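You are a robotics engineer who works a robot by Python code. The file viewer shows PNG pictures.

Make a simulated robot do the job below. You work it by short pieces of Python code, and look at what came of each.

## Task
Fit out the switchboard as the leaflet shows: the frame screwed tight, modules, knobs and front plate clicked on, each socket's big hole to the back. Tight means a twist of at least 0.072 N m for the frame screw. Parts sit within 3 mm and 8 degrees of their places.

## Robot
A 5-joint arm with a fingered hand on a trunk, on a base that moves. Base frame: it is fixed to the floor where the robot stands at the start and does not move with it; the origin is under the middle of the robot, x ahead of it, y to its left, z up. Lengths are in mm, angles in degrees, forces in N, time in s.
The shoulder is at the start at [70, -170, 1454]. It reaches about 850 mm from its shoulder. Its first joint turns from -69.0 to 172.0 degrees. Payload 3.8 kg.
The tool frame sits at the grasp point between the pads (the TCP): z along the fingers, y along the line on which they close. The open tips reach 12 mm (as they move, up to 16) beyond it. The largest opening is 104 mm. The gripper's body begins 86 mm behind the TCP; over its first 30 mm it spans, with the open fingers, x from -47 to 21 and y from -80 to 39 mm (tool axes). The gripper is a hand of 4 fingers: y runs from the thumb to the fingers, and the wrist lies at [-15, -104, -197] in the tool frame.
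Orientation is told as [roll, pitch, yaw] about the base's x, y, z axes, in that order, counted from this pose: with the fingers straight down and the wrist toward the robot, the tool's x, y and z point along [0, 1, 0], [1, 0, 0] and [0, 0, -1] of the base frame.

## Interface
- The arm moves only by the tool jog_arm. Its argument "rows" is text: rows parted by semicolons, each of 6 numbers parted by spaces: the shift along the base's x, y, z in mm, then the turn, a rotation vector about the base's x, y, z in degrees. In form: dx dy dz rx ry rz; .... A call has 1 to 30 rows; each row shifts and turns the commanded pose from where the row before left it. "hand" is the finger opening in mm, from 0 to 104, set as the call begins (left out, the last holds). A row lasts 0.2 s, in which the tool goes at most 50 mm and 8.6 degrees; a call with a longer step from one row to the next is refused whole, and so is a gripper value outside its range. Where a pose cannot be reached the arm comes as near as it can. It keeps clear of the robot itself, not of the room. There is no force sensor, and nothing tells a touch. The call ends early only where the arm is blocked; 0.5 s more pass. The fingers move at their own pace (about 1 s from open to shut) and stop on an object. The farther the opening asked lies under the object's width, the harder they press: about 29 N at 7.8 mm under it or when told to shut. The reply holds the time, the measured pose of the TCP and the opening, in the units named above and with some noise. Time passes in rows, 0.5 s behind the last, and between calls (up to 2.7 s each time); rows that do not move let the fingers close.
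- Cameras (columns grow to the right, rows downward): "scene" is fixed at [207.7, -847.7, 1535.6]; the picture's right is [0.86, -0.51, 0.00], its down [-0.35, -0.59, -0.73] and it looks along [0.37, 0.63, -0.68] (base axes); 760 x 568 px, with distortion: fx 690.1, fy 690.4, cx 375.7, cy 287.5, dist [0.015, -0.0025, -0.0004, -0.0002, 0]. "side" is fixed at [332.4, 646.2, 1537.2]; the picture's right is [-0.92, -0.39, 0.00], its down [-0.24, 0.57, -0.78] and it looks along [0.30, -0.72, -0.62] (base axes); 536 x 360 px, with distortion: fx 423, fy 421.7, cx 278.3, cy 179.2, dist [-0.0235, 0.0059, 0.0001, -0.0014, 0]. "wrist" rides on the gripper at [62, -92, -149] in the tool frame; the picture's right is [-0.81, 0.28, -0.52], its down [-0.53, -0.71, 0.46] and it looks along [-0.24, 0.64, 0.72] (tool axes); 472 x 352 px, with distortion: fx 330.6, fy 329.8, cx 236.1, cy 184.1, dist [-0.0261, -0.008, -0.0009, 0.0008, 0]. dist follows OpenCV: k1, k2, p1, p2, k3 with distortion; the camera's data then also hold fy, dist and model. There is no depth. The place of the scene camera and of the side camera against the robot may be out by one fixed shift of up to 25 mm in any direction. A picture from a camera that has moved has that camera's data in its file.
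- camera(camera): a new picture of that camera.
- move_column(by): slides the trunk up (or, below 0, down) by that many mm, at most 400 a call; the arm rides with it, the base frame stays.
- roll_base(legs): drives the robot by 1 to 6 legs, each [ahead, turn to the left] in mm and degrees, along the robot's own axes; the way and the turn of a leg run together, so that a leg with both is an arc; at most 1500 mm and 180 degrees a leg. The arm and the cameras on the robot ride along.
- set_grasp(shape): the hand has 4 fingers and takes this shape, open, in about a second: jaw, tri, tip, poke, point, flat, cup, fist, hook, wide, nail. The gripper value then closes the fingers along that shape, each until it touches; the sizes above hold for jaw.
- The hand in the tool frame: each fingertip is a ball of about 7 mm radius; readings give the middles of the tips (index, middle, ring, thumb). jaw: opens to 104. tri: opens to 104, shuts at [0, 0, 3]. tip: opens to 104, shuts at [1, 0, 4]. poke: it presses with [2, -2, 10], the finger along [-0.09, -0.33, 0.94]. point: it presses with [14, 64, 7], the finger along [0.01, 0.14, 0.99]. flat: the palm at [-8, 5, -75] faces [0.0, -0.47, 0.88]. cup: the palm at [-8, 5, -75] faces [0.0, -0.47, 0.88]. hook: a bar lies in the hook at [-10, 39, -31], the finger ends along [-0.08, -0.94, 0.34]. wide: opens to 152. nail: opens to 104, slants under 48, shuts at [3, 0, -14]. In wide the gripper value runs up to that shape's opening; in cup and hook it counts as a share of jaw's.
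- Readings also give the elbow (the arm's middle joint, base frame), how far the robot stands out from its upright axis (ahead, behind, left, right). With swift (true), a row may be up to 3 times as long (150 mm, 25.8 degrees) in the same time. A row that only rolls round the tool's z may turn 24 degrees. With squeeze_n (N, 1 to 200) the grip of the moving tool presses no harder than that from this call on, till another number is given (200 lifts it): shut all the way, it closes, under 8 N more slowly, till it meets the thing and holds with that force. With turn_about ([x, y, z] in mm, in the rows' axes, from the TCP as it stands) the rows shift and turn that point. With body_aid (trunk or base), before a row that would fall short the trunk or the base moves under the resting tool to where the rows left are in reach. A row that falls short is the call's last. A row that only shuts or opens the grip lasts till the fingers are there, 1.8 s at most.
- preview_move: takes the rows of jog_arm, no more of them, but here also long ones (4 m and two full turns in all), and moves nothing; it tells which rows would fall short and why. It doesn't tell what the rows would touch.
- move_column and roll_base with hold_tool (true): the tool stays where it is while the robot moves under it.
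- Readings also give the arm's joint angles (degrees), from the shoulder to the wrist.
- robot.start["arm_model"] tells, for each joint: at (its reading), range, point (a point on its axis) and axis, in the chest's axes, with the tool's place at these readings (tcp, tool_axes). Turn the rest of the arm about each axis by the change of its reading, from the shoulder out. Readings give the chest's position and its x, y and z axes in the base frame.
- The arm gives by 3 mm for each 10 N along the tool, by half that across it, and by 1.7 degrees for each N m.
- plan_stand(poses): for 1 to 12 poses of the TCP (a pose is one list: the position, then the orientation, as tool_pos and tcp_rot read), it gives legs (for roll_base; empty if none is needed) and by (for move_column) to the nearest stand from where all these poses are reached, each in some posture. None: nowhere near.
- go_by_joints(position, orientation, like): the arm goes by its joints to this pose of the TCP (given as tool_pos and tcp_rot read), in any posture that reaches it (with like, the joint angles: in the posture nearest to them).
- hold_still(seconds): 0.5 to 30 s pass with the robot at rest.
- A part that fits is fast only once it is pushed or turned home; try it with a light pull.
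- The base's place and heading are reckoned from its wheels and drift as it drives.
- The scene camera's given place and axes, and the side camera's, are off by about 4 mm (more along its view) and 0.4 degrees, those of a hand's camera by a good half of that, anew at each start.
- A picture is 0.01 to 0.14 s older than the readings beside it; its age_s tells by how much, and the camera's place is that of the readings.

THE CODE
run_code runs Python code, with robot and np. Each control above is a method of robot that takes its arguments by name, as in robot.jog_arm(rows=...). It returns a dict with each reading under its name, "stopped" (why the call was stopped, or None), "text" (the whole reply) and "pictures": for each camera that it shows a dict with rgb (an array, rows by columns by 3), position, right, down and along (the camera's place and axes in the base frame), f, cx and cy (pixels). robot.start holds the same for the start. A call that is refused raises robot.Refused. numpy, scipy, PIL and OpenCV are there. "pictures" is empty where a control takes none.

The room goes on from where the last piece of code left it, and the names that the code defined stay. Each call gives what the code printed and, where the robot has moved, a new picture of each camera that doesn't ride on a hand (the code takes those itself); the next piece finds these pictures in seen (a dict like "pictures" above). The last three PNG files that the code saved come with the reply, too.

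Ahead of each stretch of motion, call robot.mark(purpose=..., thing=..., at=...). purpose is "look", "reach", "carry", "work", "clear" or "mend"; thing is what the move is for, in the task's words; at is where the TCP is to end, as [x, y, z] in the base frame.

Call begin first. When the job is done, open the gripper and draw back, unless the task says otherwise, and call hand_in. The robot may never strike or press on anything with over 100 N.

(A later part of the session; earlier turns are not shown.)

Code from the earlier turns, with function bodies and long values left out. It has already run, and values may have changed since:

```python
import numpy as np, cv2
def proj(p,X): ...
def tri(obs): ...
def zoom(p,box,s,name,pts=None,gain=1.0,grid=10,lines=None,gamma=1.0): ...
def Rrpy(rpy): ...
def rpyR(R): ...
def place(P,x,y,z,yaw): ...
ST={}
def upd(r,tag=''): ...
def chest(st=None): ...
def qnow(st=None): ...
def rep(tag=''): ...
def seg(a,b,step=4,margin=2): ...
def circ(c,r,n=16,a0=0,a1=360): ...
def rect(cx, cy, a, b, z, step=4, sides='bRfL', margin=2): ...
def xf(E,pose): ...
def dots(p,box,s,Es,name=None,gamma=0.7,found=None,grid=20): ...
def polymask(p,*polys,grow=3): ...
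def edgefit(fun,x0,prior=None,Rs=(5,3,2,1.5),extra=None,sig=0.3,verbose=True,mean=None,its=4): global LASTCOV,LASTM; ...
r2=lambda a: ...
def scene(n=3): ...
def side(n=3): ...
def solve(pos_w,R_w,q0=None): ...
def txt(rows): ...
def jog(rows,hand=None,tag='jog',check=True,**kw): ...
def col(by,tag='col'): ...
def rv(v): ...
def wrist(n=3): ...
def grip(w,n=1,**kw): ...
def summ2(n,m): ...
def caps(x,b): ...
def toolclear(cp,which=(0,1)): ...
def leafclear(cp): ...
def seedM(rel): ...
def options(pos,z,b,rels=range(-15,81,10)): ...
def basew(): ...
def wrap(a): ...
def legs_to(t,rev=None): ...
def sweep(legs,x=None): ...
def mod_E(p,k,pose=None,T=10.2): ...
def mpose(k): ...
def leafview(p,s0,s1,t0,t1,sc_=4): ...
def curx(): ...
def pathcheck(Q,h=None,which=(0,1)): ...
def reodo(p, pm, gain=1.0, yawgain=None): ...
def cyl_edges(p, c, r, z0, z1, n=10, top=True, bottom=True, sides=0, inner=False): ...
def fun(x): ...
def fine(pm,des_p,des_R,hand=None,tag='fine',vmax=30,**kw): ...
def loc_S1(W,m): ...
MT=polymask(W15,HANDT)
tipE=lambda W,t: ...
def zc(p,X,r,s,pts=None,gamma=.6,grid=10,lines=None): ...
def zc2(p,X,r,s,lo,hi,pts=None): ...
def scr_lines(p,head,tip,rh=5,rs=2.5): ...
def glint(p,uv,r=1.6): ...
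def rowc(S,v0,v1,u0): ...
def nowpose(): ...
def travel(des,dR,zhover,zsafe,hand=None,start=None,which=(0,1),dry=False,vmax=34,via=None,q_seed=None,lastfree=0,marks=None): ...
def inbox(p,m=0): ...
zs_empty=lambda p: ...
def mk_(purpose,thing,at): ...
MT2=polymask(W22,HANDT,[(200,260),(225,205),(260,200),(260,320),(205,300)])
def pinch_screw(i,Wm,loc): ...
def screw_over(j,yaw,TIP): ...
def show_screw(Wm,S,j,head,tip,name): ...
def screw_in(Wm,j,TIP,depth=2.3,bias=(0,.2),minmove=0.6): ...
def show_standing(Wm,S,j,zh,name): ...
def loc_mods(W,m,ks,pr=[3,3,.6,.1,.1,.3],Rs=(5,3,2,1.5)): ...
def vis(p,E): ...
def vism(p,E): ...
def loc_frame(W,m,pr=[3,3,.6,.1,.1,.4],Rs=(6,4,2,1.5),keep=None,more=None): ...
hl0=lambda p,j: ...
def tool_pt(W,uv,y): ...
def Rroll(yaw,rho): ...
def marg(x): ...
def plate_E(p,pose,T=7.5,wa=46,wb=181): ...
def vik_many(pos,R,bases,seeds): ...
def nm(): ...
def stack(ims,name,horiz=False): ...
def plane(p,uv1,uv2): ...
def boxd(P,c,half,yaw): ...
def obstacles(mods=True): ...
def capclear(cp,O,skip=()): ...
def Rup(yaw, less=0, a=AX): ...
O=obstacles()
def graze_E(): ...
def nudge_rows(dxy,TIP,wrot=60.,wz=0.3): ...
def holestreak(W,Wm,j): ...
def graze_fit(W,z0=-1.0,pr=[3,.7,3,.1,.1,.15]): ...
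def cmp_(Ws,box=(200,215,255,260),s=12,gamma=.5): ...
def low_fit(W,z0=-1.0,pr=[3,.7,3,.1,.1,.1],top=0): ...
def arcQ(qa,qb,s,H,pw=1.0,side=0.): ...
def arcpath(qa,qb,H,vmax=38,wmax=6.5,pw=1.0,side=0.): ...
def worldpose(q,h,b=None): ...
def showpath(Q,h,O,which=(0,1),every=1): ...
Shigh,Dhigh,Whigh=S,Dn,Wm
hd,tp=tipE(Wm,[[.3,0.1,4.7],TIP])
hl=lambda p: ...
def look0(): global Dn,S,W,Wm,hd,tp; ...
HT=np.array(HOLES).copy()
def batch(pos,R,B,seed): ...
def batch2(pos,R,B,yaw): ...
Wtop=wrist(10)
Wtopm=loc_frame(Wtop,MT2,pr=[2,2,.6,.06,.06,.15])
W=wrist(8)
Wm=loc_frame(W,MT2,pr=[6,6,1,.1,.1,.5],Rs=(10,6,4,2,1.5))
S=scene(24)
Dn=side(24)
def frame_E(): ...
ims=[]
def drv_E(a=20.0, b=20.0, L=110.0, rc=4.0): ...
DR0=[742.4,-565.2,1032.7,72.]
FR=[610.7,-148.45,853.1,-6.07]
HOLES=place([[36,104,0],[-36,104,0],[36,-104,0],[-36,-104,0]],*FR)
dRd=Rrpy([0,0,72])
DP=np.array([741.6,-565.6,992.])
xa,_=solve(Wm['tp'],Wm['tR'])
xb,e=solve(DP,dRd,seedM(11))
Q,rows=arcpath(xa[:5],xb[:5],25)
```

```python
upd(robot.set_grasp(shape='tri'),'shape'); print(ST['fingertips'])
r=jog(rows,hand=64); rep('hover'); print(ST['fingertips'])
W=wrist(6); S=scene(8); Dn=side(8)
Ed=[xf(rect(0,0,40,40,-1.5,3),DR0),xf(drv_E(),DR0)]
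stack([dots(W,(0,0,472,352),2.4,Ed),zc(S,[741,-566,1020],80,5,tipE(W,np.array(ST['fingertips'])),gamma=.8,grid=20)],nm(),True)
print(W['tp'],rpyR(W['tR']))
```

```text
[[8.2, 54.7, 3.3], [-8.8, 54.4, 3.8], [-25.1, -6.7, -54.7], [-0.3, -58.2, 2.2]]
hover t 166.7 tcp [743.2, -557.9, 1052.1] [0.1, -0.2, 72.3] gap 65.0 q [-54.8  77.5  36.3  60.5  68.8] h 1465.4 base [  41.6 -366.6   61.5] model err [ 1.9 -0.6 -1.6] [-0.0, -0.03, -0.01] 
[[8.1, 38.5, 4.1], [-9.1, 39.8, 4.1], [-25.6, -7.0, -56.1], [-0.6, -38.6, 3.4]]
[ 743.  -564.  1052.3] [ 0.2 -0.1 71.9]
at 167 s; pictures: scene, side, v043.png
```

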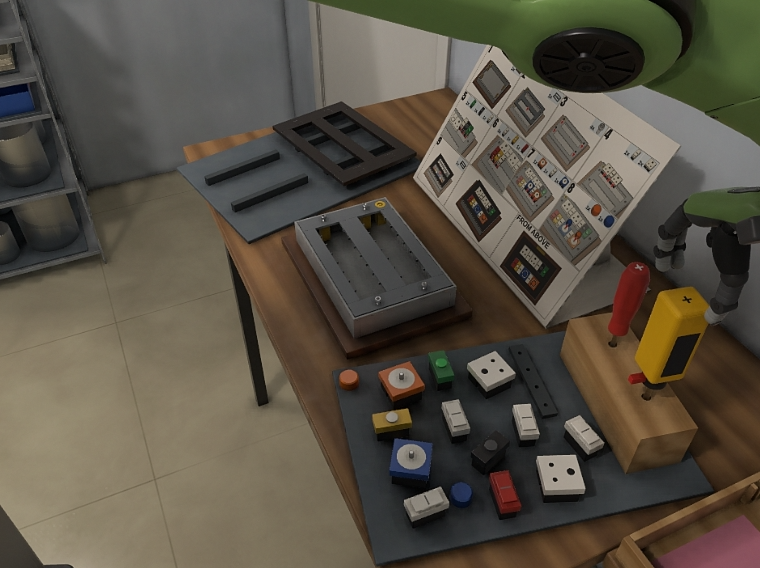

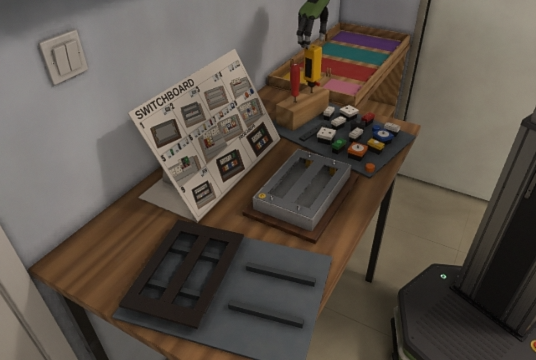

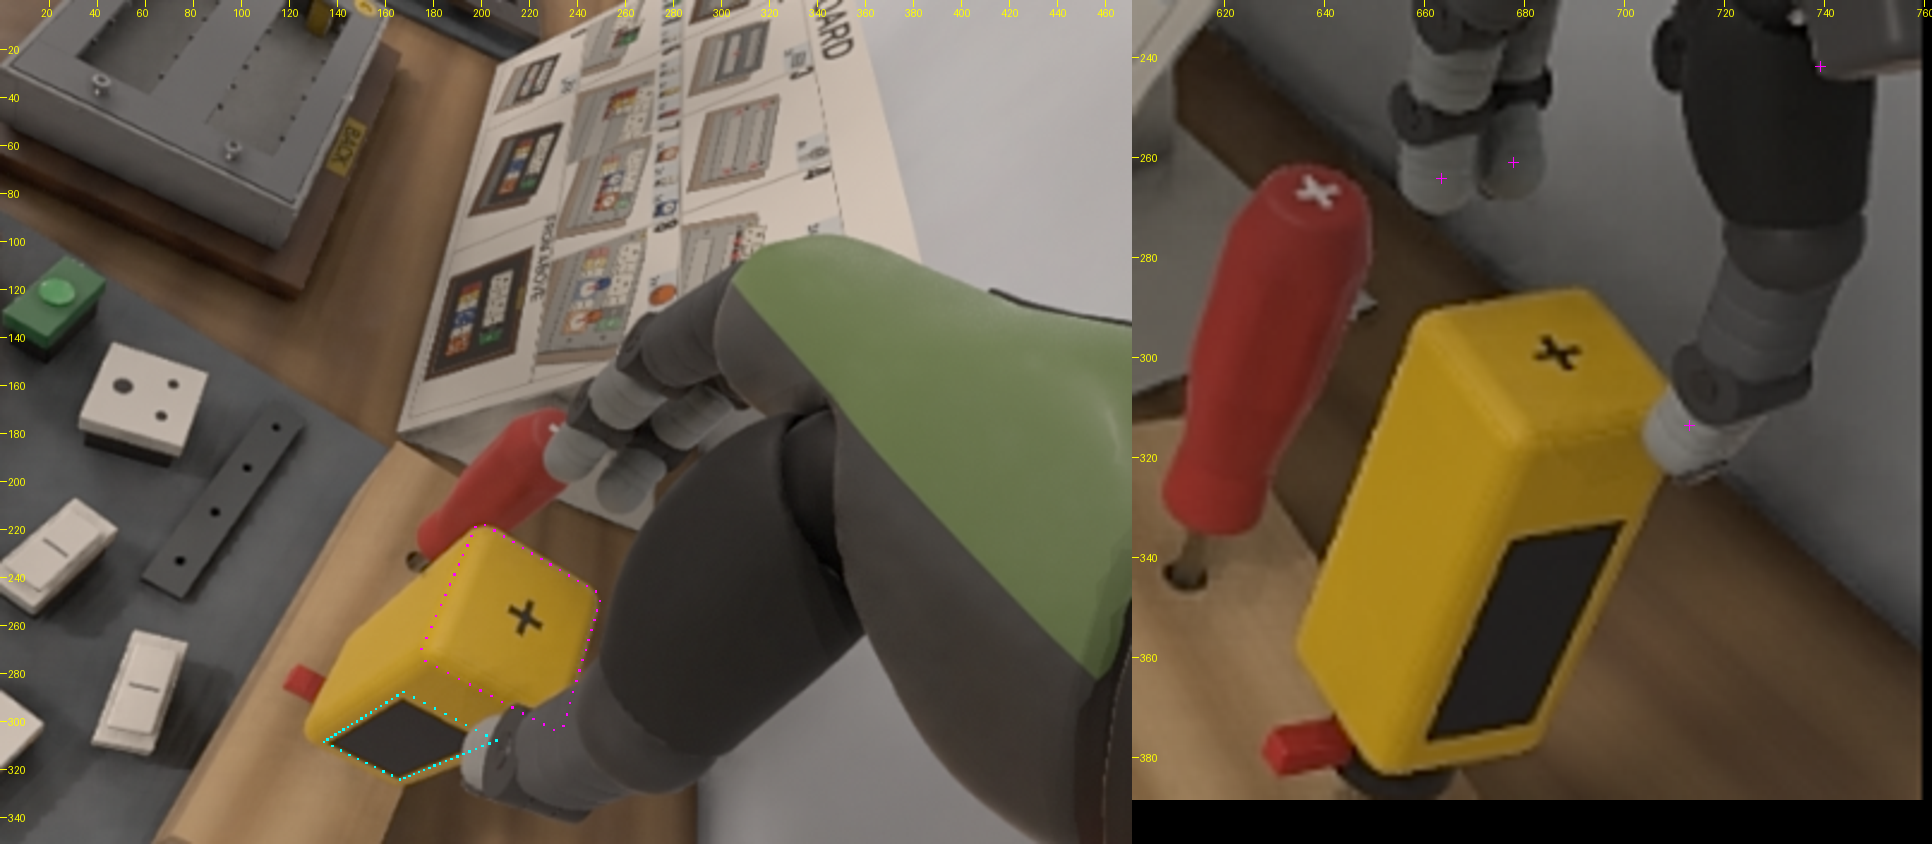

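```python
Wm=loc_mods(W,None,['S1','W2','green','W3'],Rs=(4,3,2,1.5))
X,e=tri([(Wm,np.array([217.7,257.2])),(S,np.array([686.6,299.0]))]); print('top',X,e,'in tool',r2(Wm['tR'].T@(X-Wm['tp'])))
# pad corners
stack([zoom(Wm,(125,270,215,335),10,None,gamma=.7,grid=5),zoom(S,(650,320,710,385),10,None,gamma=.7,grid=5)],nm(),True)
```

```text
fit [(102, 102), (62, 62), (71, 68), (74, 72)]
[-0.56, -1.19, 0.03, -0.0, 0.01, -0.01] tcp [ 742.4 -565.2 1052.3] [ 0.2 -0.1 71.9]
top [ 742.  -565.6 1033.9] [array([-0. , -0.5]), array([0.2, 0.2])] in tool [0.22, -0.58, 18.47]
at 167 s; pictures: v044.png
```

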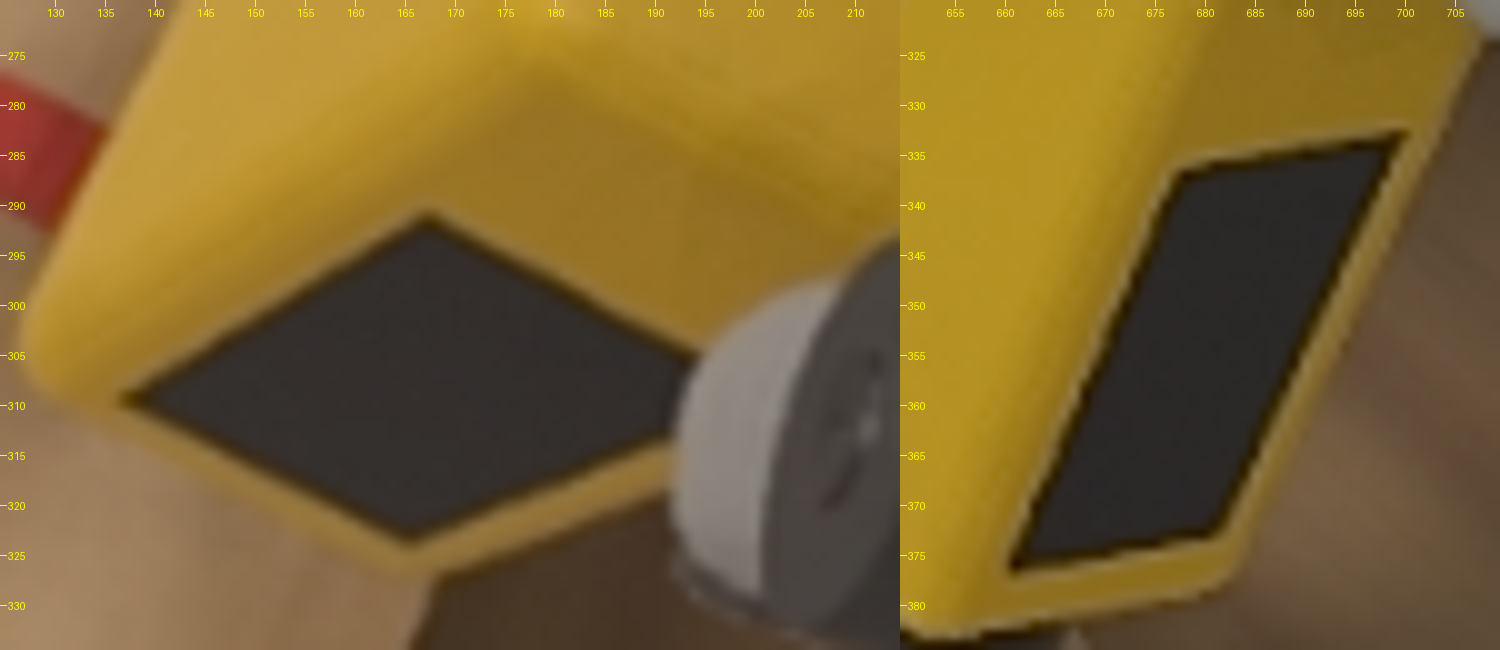

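```python
reodo(W,Wm,yawgain=0)
col(-60.3); rep('down')
W0=wrist(3); S0=scene(4)
grip(0,squeeze_n=200); rep('grip')
W=wrist(4); S=scene(6); Dn=side(6)
stack([zoom(W0,(100,150,330,352),3,None,gamma=.7,grid=20),zoom(W,(100,150,330,352),3,None,gamma=.7,grid=20),zoom(S,(590,220,760,420),3,None,gamma=.8,grid=20)],nm(),True)
```

```text
down t 168.0 tcp [742.7, -556.5, 993.0] [0.1, -0.1, 72.4] gap 65.0 q [-54.9  77.6  36.2  60.6  68.9] h 1405.3 base [  42.  -366.8   61.5] model err [ 0.7  1.4 -1.4] [-0.0, -0.05, 0.08] 
grip 0 gap 31.0 tips [[9.2, 22.5, 4.3], [-9.6, 23.7, 3.1], [-24.7, -6.9, -61.0], [0.1, -26.7, 3.0]] t 169.9
grip t 169.9 tcp [742.3, -556.6, 992.5] [0.2, -0.2, 72.4] gap 31.0 q [-54.9  77.6  36.3  60.5  68.9] h 1405.3 base [  42.1 -366.9   61.5] model err [ 0.2  1.  -1.5] [0.12, 0.01, 0.08]
at 170 s; pictures: scene, side, v045.png
```

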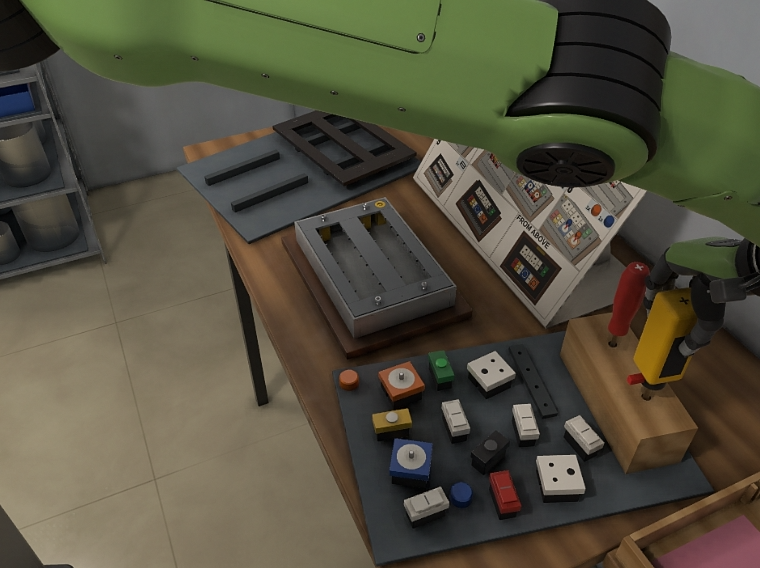

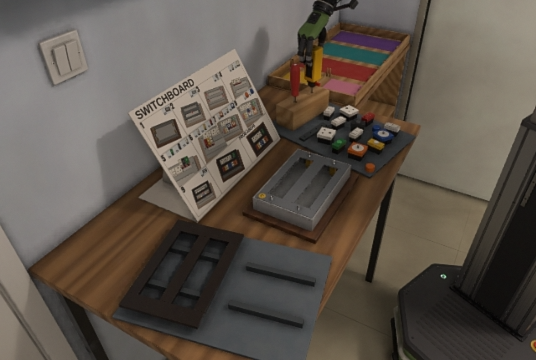

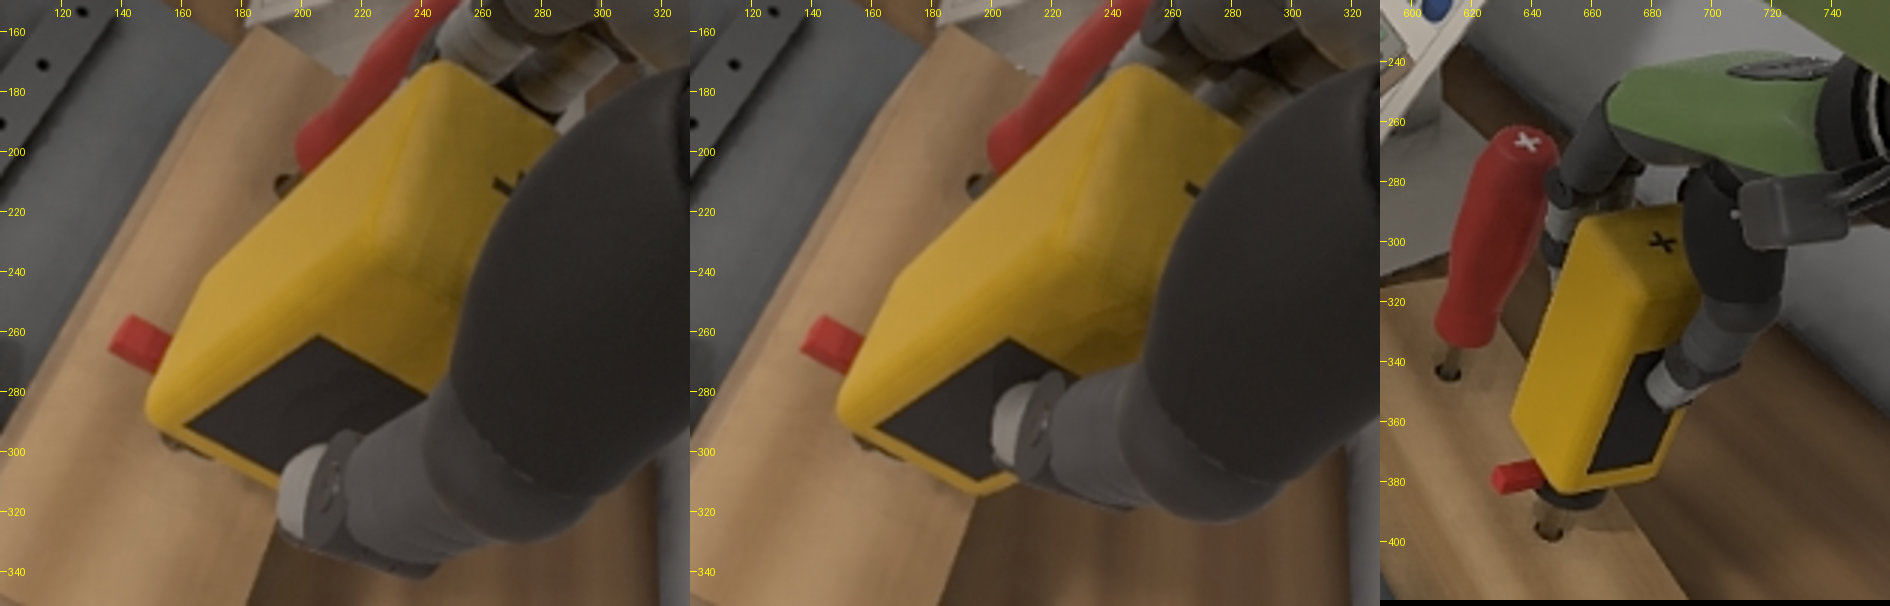

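```python
Wgrip=loc_mods(W,None,['S1','W2','green','W3'],Rs=(4,3,2,1.5)); QPICK=qnow().copy(); HPICK=chest()[0][2]; print(ST['trunk travel left (down, up)'])
robot.mark(**mk_('carry','screwdriver',np.r_[HOLES[2][:2],1030]))
col(68); rep('up'); print(ST['fingertips'])
W=wrist(6); S=scene(10); Dn=side(10)
stack([zoom(W,(100,220,230,352),5,None,gamma=.7,grid=10),zoom(S,(620,310,710,410),7,None,gamma=.8,grid=10),zoom(Dn,(290,45,335,100),12,None,gamma=.8,grid=5)],nm(),True)
```

```text
fit [(102, 102), (63, 63), (72, 72), (75, 75)]
[0.47, -1.04, -0.24, -0.01, 0.0, -0.07] tcp [ 742.4 -565.   991.9] [ 0.2 -0.1 71.9]
[-857.0, 83.0]
up t 171.3 tcp [742.2, -557.1, 1061.2] [0.3, -0.1, 72.4] gap 29.2 q [-54.9  77.6  36.1  60.8  69. ] h 1471.8 base [  43.4 -368.    61.5] model err [-0.7  2.   0.4] [-0.03, -0.02, 0.11] 
[[9.2, 22.5, 4.3], [-7.9, 22.6, 4.3], [-25.6, -4.0, -65.4], [0.1, -26.7, 3.0]]
at 171 s; pictures: scene, side, v046.png
```

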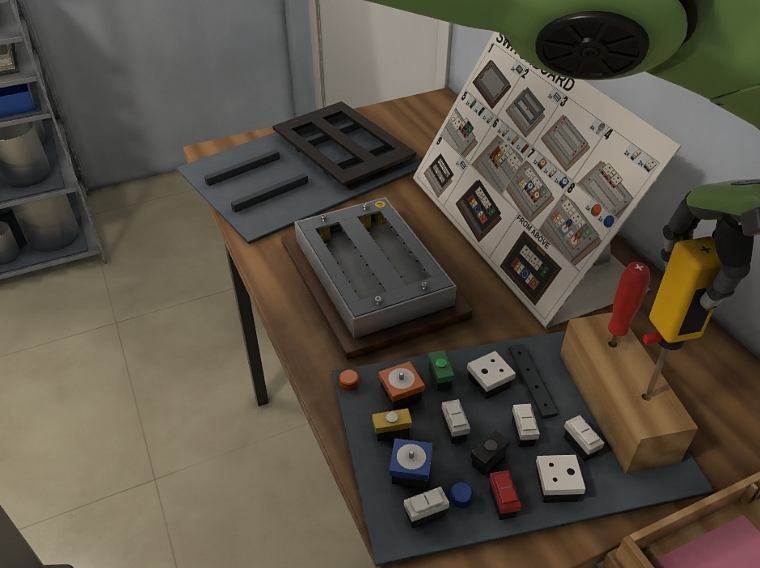

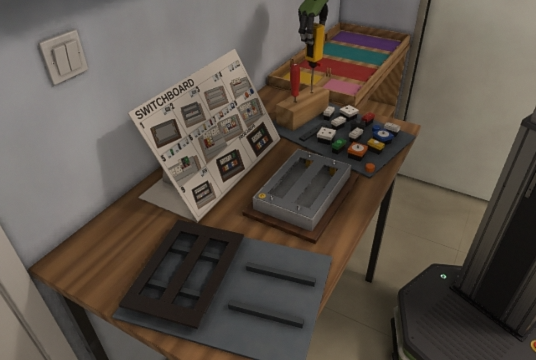

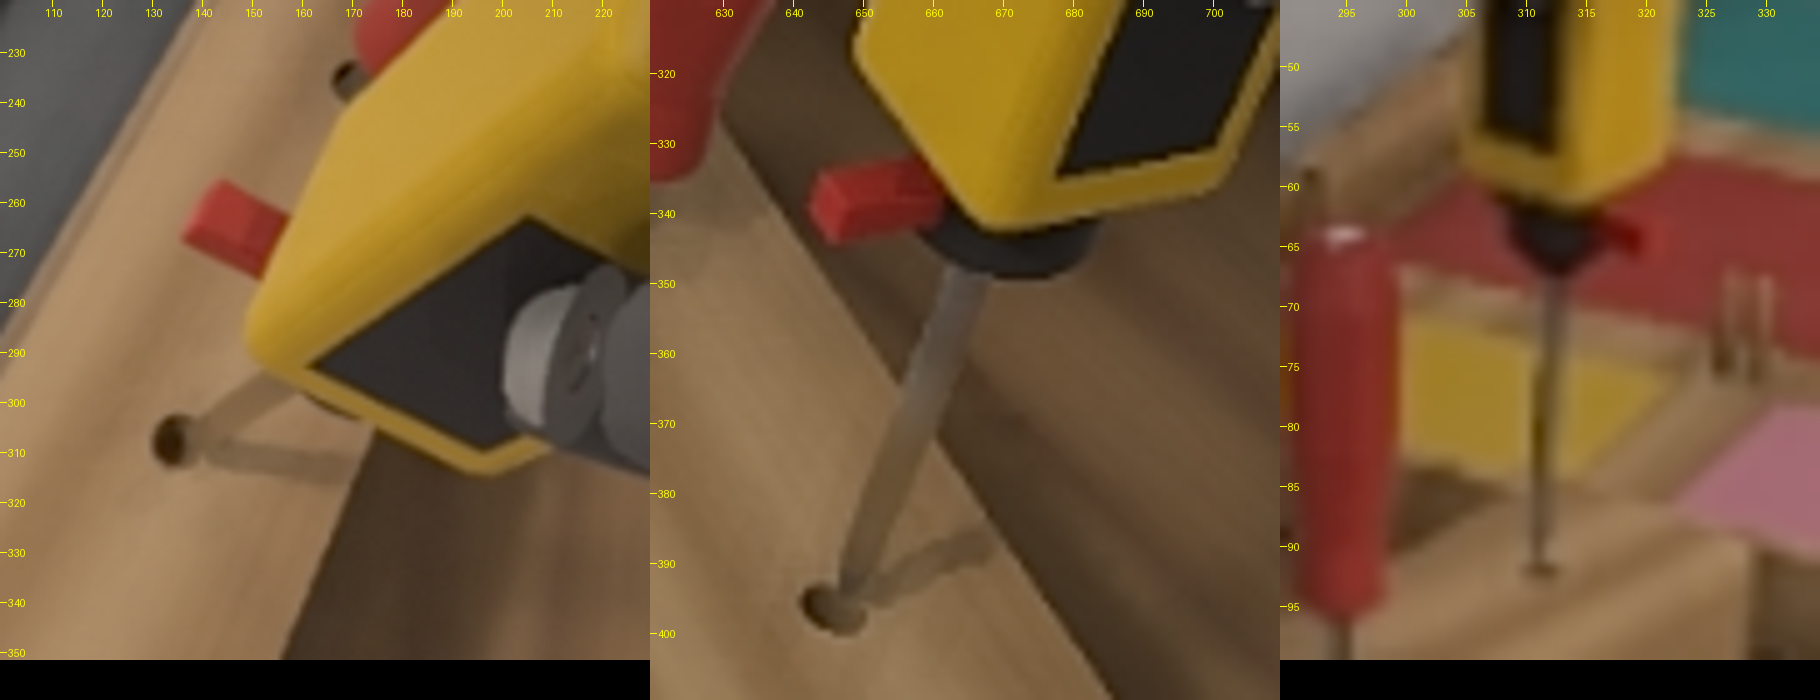

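```python
col(12); rep('up'); print(ST['trunk travel left (down, up)'])
W=wrist(10); S=scene(16); Dn=side(16); Wm=loc_mods(W,None,['S1','W2','green','W3'],Rs=(4,3,2,1.5))
stack([zoom(Wm,(118,280,168,325),14,None,gamma=.8,grid=5),zoom(S,(636,365,671,405),16,None,gamma=.8,grid=5),zoom(Dn,(302,72,322,97),25,None,gamma=.8,grid=5)],nm(),True)
```

```text
up t 172.2 tcp [743.0, -559.0, 1072.5] [0.3, -0.2, 72.4] gap 29.2 q [-54.9  77.6  36.2  60.8  68.9] h 1483.6 base [  43.4 -367.5   61.5] model err [ 0.5 -1.   0.2] [0.02, -0.05, -0.03] 
[-937.0, 3.0]
fit [(102, 102), (60, 58), (70, 69), (75, 70)]
[0.86, 0.49, -0.63, -0.05, -0.05, -0.01] tcp [ 742.9 -565.  1071.8] [ 0.3 -0.1 72. ]
at 172 s; pictures: scene, side, v047.png
```

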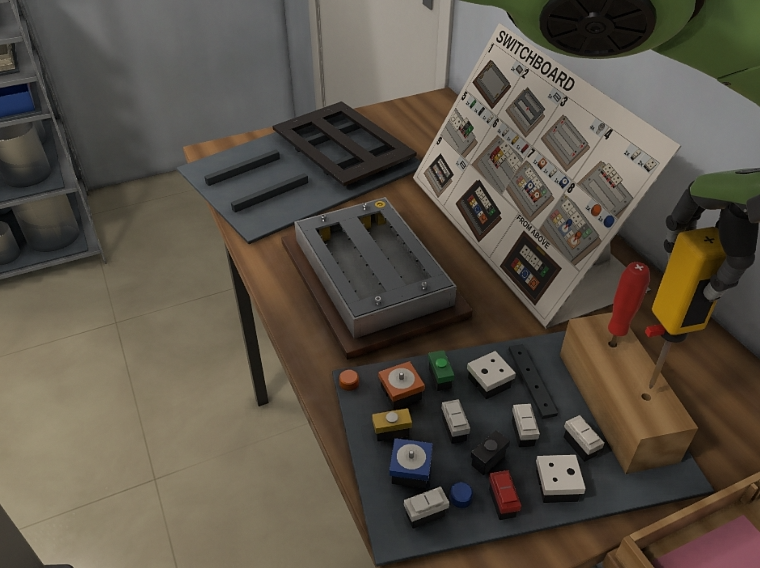

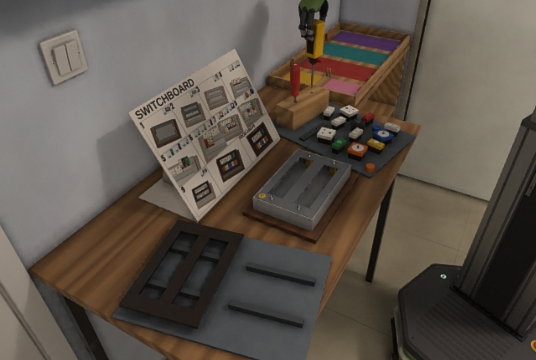

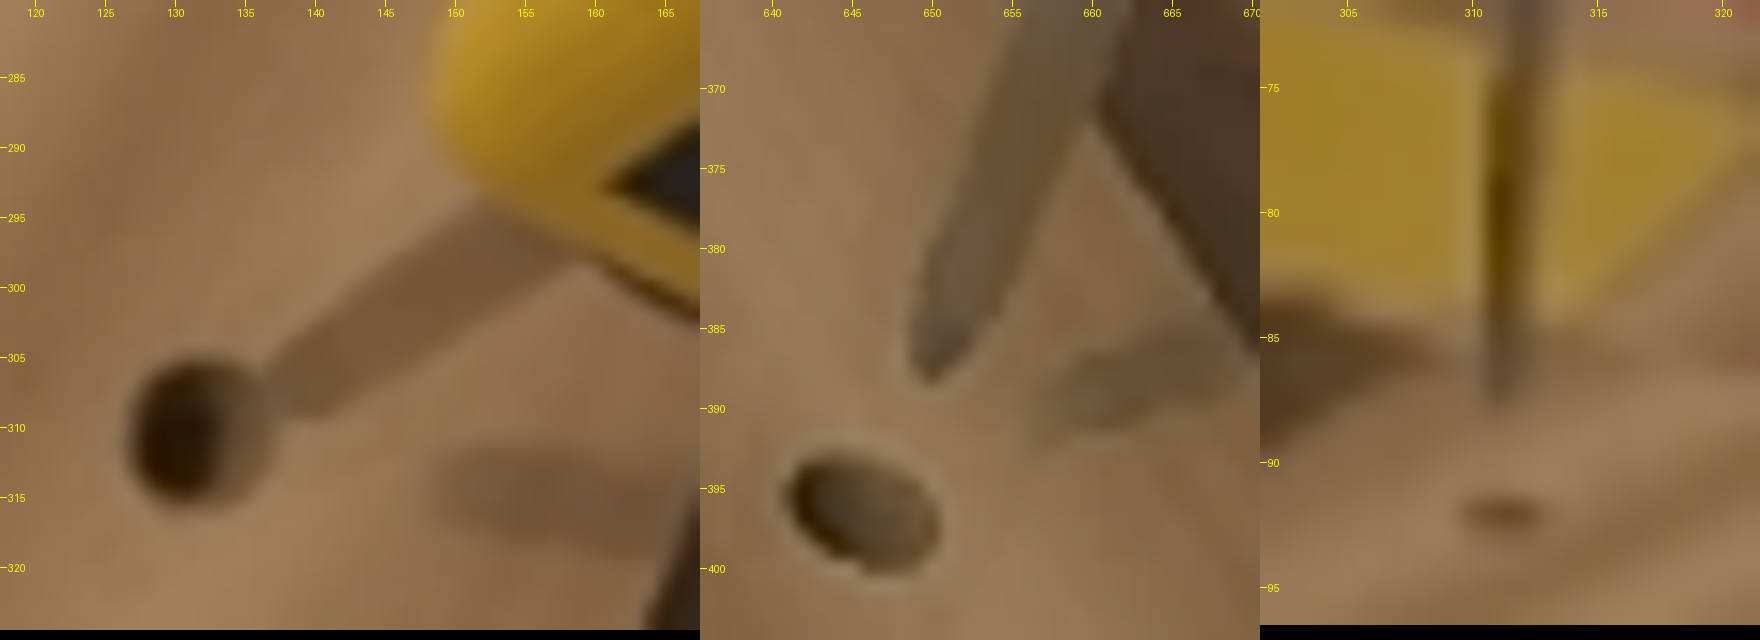

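```python
X,e=tri([(Wm,np.array([136.6,309.0])),(S,np.array([649.8,388.1])),(Dn,np.array([311.0,87.7]))]); BIT=Wm['tR'].T@(X-Wm['tp']); print('tip',X,e,r2(BIT))
BH,e=tri([(Wm,np.array([131.8,310.5])),(S,np.array([645.8,396.4])),(Dn,np.array([311.1,92.0]))]); print('hole',BH,e)
n1=plane(S,[650.6,386.2],[658.6,366]); n2=plane(Dn,[311.05,86],[312.1,73]); n3=plane(Wm,[139,307.2],[156,296])
A=np.array([n1,n2,n3]); a=np.linalg.svd(A)[2][-1]; a*=-np.sign(a[2]); print('axis world',np.round(a,3)*100,'tool',np.round(Wm['tR'].T@a*100,1))
top,e=tri([(Wm,np.array([271.5,214.])),(S,np.array([709.0,239.5]))]); print(top,e,Wm['tR'].T@(top-Wm['tp']))
Wdrv=Wm; reodo(W,Wm,yawgain=0,gain=.5)
b=basew(); print(b)
for j in (2,3,0,1):
    o=[]
    for yaw in range(64,121,8):
        R=Rrpy([0,0,yaw]); X,m=batch(HOLES[j]+[0,0,8.5]-R@BIT,R,b[None],seedM(yaw-b[2]))
        if m[0]>3: o.append('%d:%d/%d'%(yaw,m[0],X[0,5]))
    print(j,' '.join(o))
```

```text
tip [ 741.4 -566.9  892. ] [array([ 0.2, -0.5]), array([0.3, 0.3]), array([ 0.1, -0. ])] [-0.12, -2.65, 179.81]
hole [ 740.5 -566.3  877. ] [array([-0.2,  0. ]), array([-0.1,  0.1]), array([-0.1, -0. ])]
axis world [   2.6    0.4 -100. ] tool [ -2.9   1.  100. ]
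[ 739.  -564.2 1112.3] [array([-0.2,  0.7]), array([-0.2, -0.3])] [  4.2  -0.3 -40.5]
[  45.  -369.1   61. ]
2 64:13/1469 72:13/1467 80:12/1463 88:12/1458 96:11/1451 104:10/1442 112:10/1433 120:8/1424
3 64:13/1472 72:12/1475 80:12/1475 88:11/1474 96:10/1470 104:9/1466 112:8/1461 120:7/1455
0 64:7/1314 72:9/1280 80:10/1246 88:9/1201 96:5/1089
1 72:5/1296 80:6/1266 88:7/1233 96:6/1187
at 172 s; pictures: none, as the robot has not moved
```

```python
DAX=np.array([-.023,0.0,1.]); DAX/=np.linalg.norm(DAX)
def Rdrv(yaw):
    R=Rrpy([0,0,yaw]); d=R@DAX; ax=np.cross(d,[0,0,-1]); return rv(np.degrees(ax))@R
OB=O+[('block',np.array([753,-526,842.]),np.array([88,40,35.5]),72.)]+[('screw%d'%j,HOLES[j]+[0,0,4.3],np.array([5,5,4.3]),0.) for j in range(4)]
def drvcaps(p,R):
    T=lambda s:p+R@(BIT-s*DAX)
    return [('bit',T(3),T(20),3),('shaft',T(20),T(95),3),('chuck',T(108),T(110),34),('body',T(130),T(200),28)]
def showdrv(Q,h,every=1):
    b=basew()
    for i,q in enumerate(Q):
        if i%every and i!=len(Q)-1: continue
        p,R=worldpose(q,h,b); cp=drvcaps(p,R); ca=caps(np.r_[q,h],b)
        print(i,np.round(p),'tip',np.round(p+R@BIT),np.round(q),'%.0f %s %s'%capclear(cp,OB),'leaf %.0f'%leafclear(cp+ca)[0],'red %.0f %s'%toolclear(cp+ca,(1,)))
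def head_top(j): return HOLES[j]+[0,0,8.5]
R2=Rdrv(88); xa,_=solve(Wm['tp'],Wm['tR']); xb,e=solve(head_top(2)-R2@BIT,R2,seedM(27)); print(xa,xb,e)
Q,rows=arcpath(xa[:5],xb[:5],12,vmax=30,side=25); showdrv(Q,xa[5]); print(robot.preview_move(rows=txt(rows))['text'][:200])
```

```text
[ -54.9   77.6   36.3   60.7   68.9 1482.8] [ -53.6   99.6   90.9   16.2   78.6 1454.2] 4.357239811440846e-05
0 [ 743. -565. 1072.] tip [ 741. -567.  892.] [-55.  78.  36.  61.  69.] 14 bit block leaf 190 red 39 chuck
1 [ 741. -554. 1073.] tip [ 736. -555.  893.] [-55.  79.  38.  61.  70.] 16 bit block leaf 183 red 29 chuck
2 [ 738. -539. 1075.] tip [ 730. -540.  895.] [-56.  80.  40.  61.  70.] 18 bit block leaf 174 red 19 chuck
3 [ 735. -522. 1076.] tip [ 722. -521.  897.] [-56.  81.  42.  61.  71.] 19 bit block leaf 164 red 8 chuck
4 [ 731. -502. 1078.] tip [ 714. -500.  899.] [-57.  83.  44.  60.  72.] 22 bit block leaf 155 red 3 chuck
5 [ 726. -478. 1080.] tip [ 705. -475.  901.] [-57.  85.  47.  60.  73.] 31 bit block leaf 144 red 7 chuck
6 [ 721. -453. 1081.] tip [ 695. -448.  903.] [-57.  86.  51.  58.  74.] 45 bit block leaf 135 red 21 chuck
7 [ 714. -425. 1082.] tip [ 686. -420.  904.] [-56.  88.  55.  56.  75.] 60 bit block leaf 130 red 43 chuck
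8 [ 707. -397. 1082.] tip [ 677. -391.  904.] [-56.  90.  59.  53.  76.] 70 bit S1 leaf 132 red 69 chuck
9 [ 698. -368. 1081.] tip [ 669. -362.  904.] [-55.  92.  64.  49.  77.] 74 bit S1 leaf 138 red 96 chuck
10 [ 689. -341. 1080.] tip [ 662. -335.  902.] [-55.  93.  68.  44.  78.] 77 bit box leaf 146 red 123 chuck
11 [ 680. -317. 1078.] tip [ 655. -311.  900.] [-54.  95.  73.  39.  78.] 59 bit box leaf 152 red 147 chuck
12 [ 670. -296. 1077.] tip [ 650. -292.  898.] [-54.  96.  78.  33.  78.] 48 bit screw2 leaf 157 red 169 chuck
13 [ 661. -280. 1075.] tip [ 646. -277.  896.] [-53.  97.  82.  28.  78.] 38 bit screw2 leaf 161 red 186 chuck
14 [ 653. -267. 1073.] tip [ 642. -266.  893.] [-53.  98.  86.  23.  79.] 32 bit screw2 leaf 165 red 199 chuck
15 [ 645. -259. 1071.] tip [ 638. -260.  892.] [-53.  99.  89.  19.  79.] 30 bit screw2 leaf 167 red 209 chuck
16 [ 640. -253. 1070.] tip [ 636. -256.  890.] [-54. 100.  91.  16.  79.] 29 bit screw2 leaf 170 red 215 chuck
every row is in reach
fingertips at the last pose, as now bent (base frame): [[628.0, -223.0, 1067.0], [645.0, -224.0, 1067.0], [664.0, -251.0, 1137.0], [636.0, -274.0, 1068.0]]
at 172 s; pictures: scene, side
```

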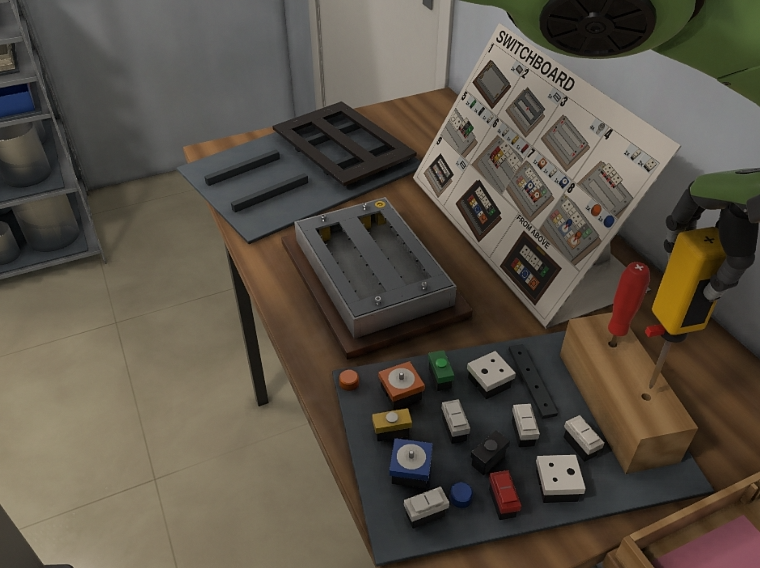

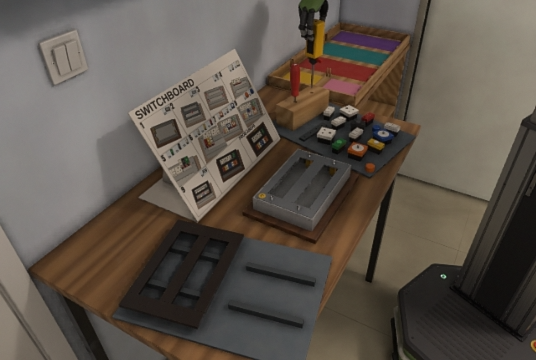

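```python
def jog(rows,hand=None,tag='jog',check=True,force=False,**kw):
    s=txt(rows)
    if check:
        r=robot.preview_move(rows=s)
        if 'every row is in reach' not in r['text']:
            print('PREVIEW',r['text'][:400])
            if not force: raise RuntimeError('preview short')
    if hand is not None: kw['hand']=float(hand)
    r=upd(robot.jog_arm(rows=s,**kw),tag)
    if r['stopped']: print('STOPPED',r['stopped'])
    return r
Q,rows=arcpath(xa[:5],xb[:5],12,vmax=30,side=55)
print(min(toolclear(drvcaps(*worldpose(q,xa[5])),(1,)) for q in Q),min(capclear(drvcaps(*worldpose(q,xa[5])),OB) for q in Q))
robot.mark(**mk_('carry','screwdriver',head_top(2)-R2@BIT))
jog(rows); rep('hover')
W=wrist(8); S=scene(16); Dn=side(16)
MDRV=polymask([(150,275),(165,235),(225,180),(240,140),(305,95),(472,120),(472,352),(185,352),(185,316),(150,298)]) if True else None
Wm=loc_frame(W,MDRV); tp=tipE(Wm,[BIT])[0]; print(tp-head_top(2))
stack([dots(Wm,(0,0,472,352),2,Wm['E']),zc(S,tp-[0,0,12],25,12,[tp,head_top(2)],gamma=.7),zc(Dn,tp-[0,0,12],14,16,[tp,head_top(2)],gamma=.7)],nm(),True)
zc(Wm,tp-[0,0,10],25,16,[tp,head_top(2)],gamma=.6,grid=5).save(nm())
```

```text
(np.float64(16.307306779645288), 'chuck') (np.float64(14.488425367423133), 'bit', 'block')
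hover t 176.1 tcp [637.4, -246.5, 1071.1] [1.1, 0.2, 88.5] gap 29.2 q [-53.8  99.9  91.   15.9  78.7] h 1486.5 base [  42.2 -367.2   61.5] model err [ 1.9  0.5 -1.7] [0.1, -0.12, 0.01] 
Traceback (most recent call last):
  File "code143", line 17, in <module>
    MDRV=polymask([(150,275),(165,235),(225,180),(240,140),(305,95),(472,120),(472,352),(185,352),(185,316),(150,298)]) if True else None
         ~~~~~~~~^^^^^^^^^^^^^^^^^^^^^^^^^^^^^^^^^^^^^^^^^^^^^^^^^^^^^^^^^^^^^^^^^^^^^^^^^^^^^^^^^^^^^^^^^^^^^^^^^^^^^^
  File "code17", line 68, in polymask
    m=np.zeros(np.asarray(p['rgb']).shape[:2],np.uint8)
                          ~^^^^^^^
TypeError: list indices must be integers or slices, not str
at 176 s; pictures: scene, side
```

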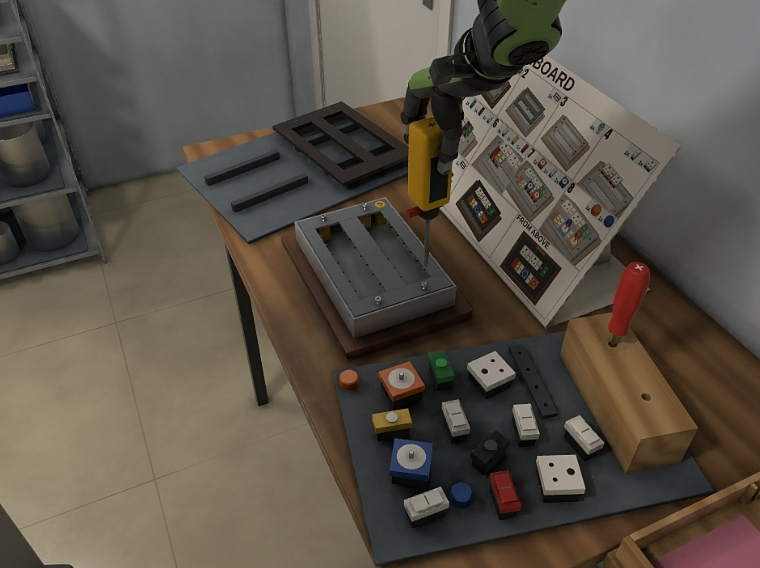

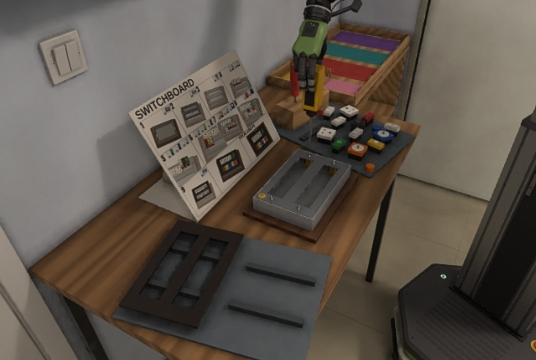

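```python
MDRV=polymask(W,[[(130,265),(142,250),(160,240),(165,228),(225,170),(235,135),(300,90),(472,110),(472,352),(185,352),(180,316),(140,314),(132,308),(146,292)]])
Wm=loc_frame(W,MDRV); tp=tipE(Wm,[BIT])[0]; print(tp-head_top(2))
stack([dots(Wm,(0,0,472,352),2,Wm['E']),zc(S,tp-[0,0,12],25,12,[tp,head_top(2)],gamma=.7),zc(Dn,tp-[0,0,12],14,16,[tp,head_top(2)],gamma=.7)],nm(),True)
zc(Wm,tp-[0,0,10],25,16,[tp,head_top(2)],gamma=.6,grid=5).save(nm())
```

```text
fit [(171, 146), (182, 182), (0, 0)]
[-0.73, -1.01, 0.71, -0.07, -0.0, -0.04] tcp [ 638.8 -253.1 1071.7] [ 1.2  0.4 88. ]
[-0.4 -1.2 30.3]
at 176 s; pictures: v048.png, v049.png
```

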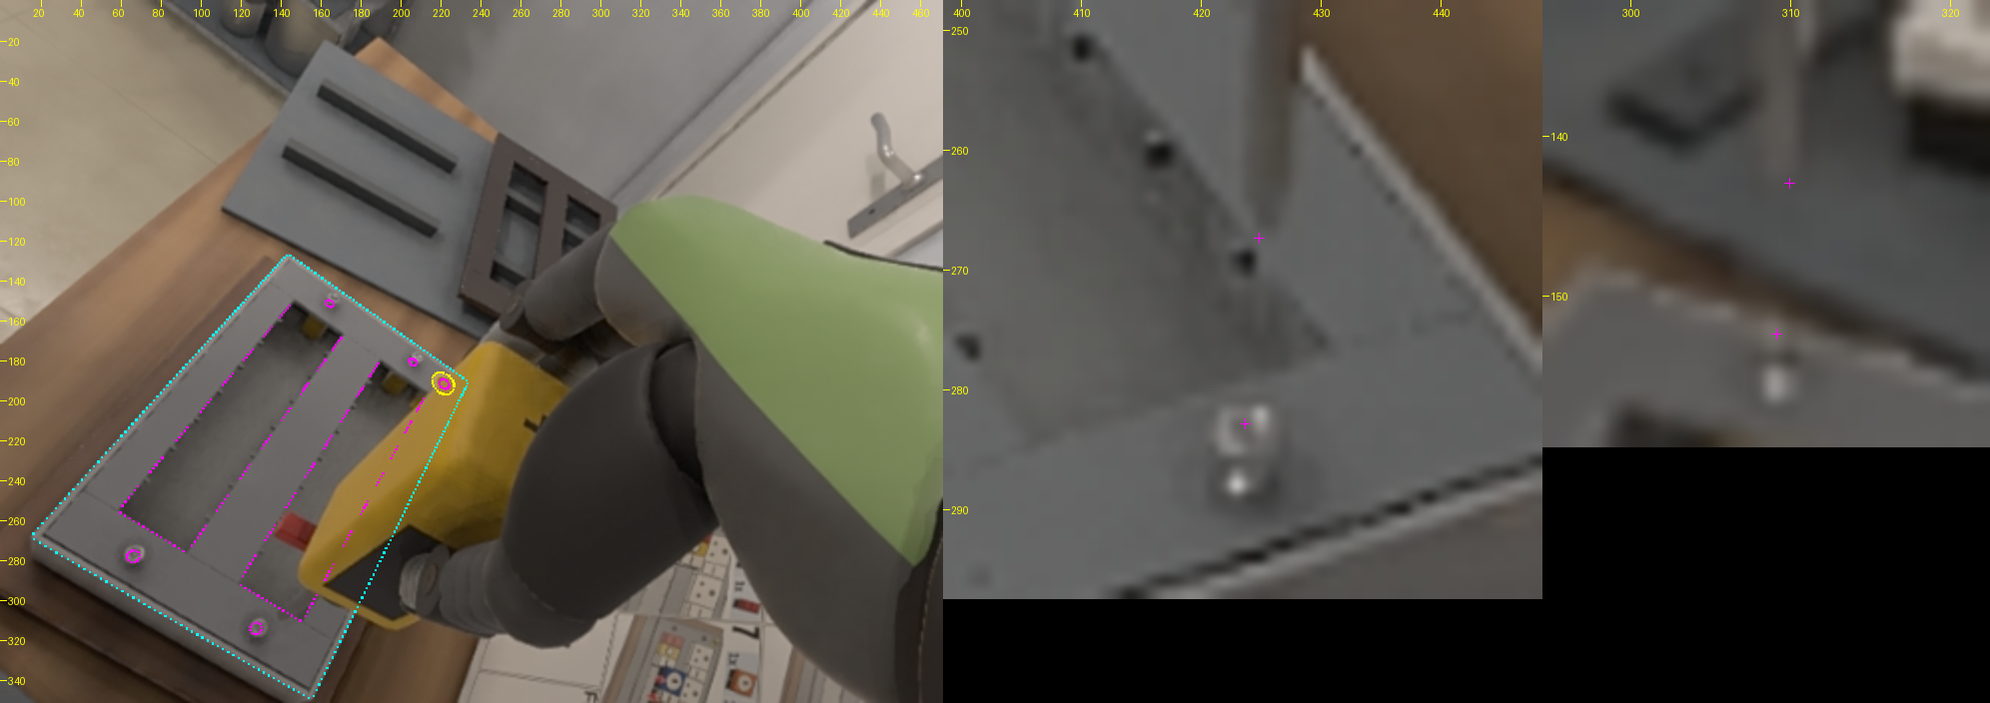

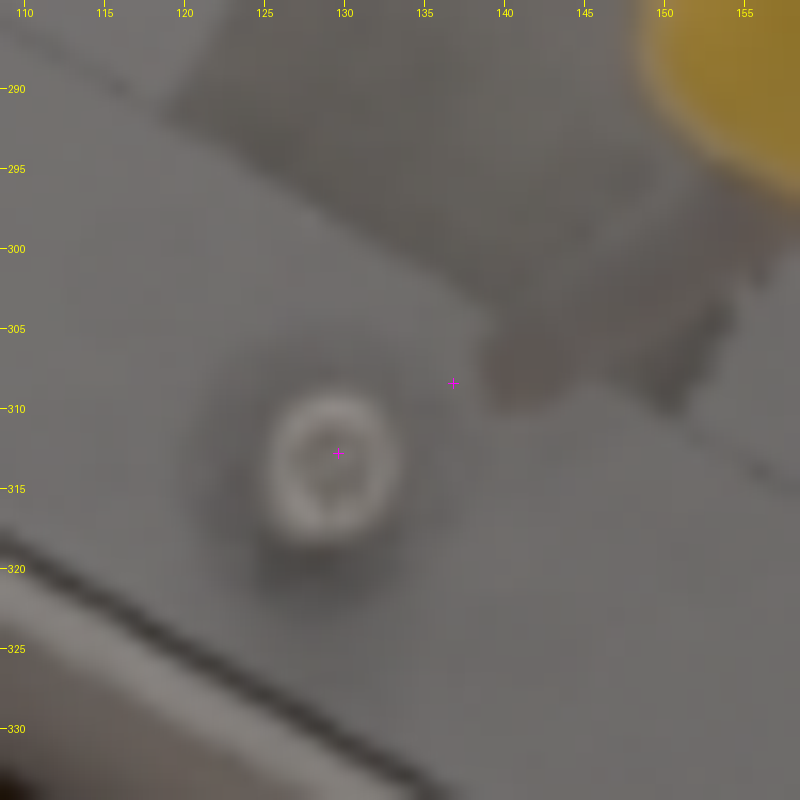

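```python
def shaft_E(p,tip,ax,s0=7,s1=75,r=2.75,step=2.5):
    # silhouette lines of the shaft (ax points from the tip up)
    s=np.arange(s0,s1,step); C=tip+s[:,None]*ax; v=C-p['position']; n=np.cross(ax,v); n/=np.linalg.norm(n,axis=1,keepdims=True)
    return np.vstack([np.c_[C+r*n,np.tile(ax,(len(s),1))],np.c_[C-r*n,np.tile(-ax,(len(s),1))]])
def fit_bit(Wm,S,Dn,verbose=True,show=True,s0=8):
    t0=tipE(Wm,[BIT])[0]; a0=-(Wm['tR']@DAX)
    def ta(d):
        a=a0+np.r_[d[2:4]/100,0]; a/=np.linalg.norm(a); return t0+np.r_[d[:2],0],a
    def fun(d):
        t,a=ta(d); L=[(Wm,shaft_E(Wm,t,a,s0,48,2.75+d[4],1.5),0,None)]
        if S is not None: L.append((S,shaft_E(S,t,a,s0,80,2.75+d[5]),0,None))
        if Dn is not None: L.append((Dn,shaft_E(Dn,t,a,s0,70,2.75+d[6],5),0,None))
        return L
    d=edgefit(fun,np.zeros(7),[2,2,1.2,1.2,.3,.3,.6],Rs=(2.5,2,1.5,1.2),verbose=verbose); t,a=ta(d)
    print('bit d',r2(d),'sd',r2(np.sqrt(np.diag(LASTCOV))[:4]),'tool',r2(Wm['tR'].T@(t-Wm['tp'])),'lean %',r2(a[:2]*100))
    if show:
        ims=[]
        for (p,E,_,_),(r,s) in zip(fun(d),((22,14),(30,10),(16,19))):
            u,v=proj(p,t+[0,0,12])[0]; ims.append(dots(p,(u-r,v-r,u+r,v+r),s,[E,np.c_[t[None],[[0,0,1]]]],gamma=.6,grid=10))
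        stack(ims,nm(),True)
    return t,a
t,a=fit_bit(Wm,S,Dn)
X,e=tri([(Wm,np.array([129.2,313.5])),(S,np.array([423.6,283.4]))]); print('head',X,e,X-HOLES[2]); print('tip-head',t-X)
```

```text
fit [(22, 11), (55, 50), (23, 13)]
bit d [0.19, -1.5, -1.12, 0.79, 0.32, 0.25, -0.91] sd [0.32, 0.46, 0.66, 0.91] tool [-0.37, -4.14, 179.81] lean % [-1.32, 1.47]
head [ 635.3 -256.2  861.1] [array([-0.1, -0.2]), array([0.1, 0. ])] [-0.2 -0.5  8. ]
tip-head [-0.  -2.2 30.8]
at 176 s; pictures: v050.png
```

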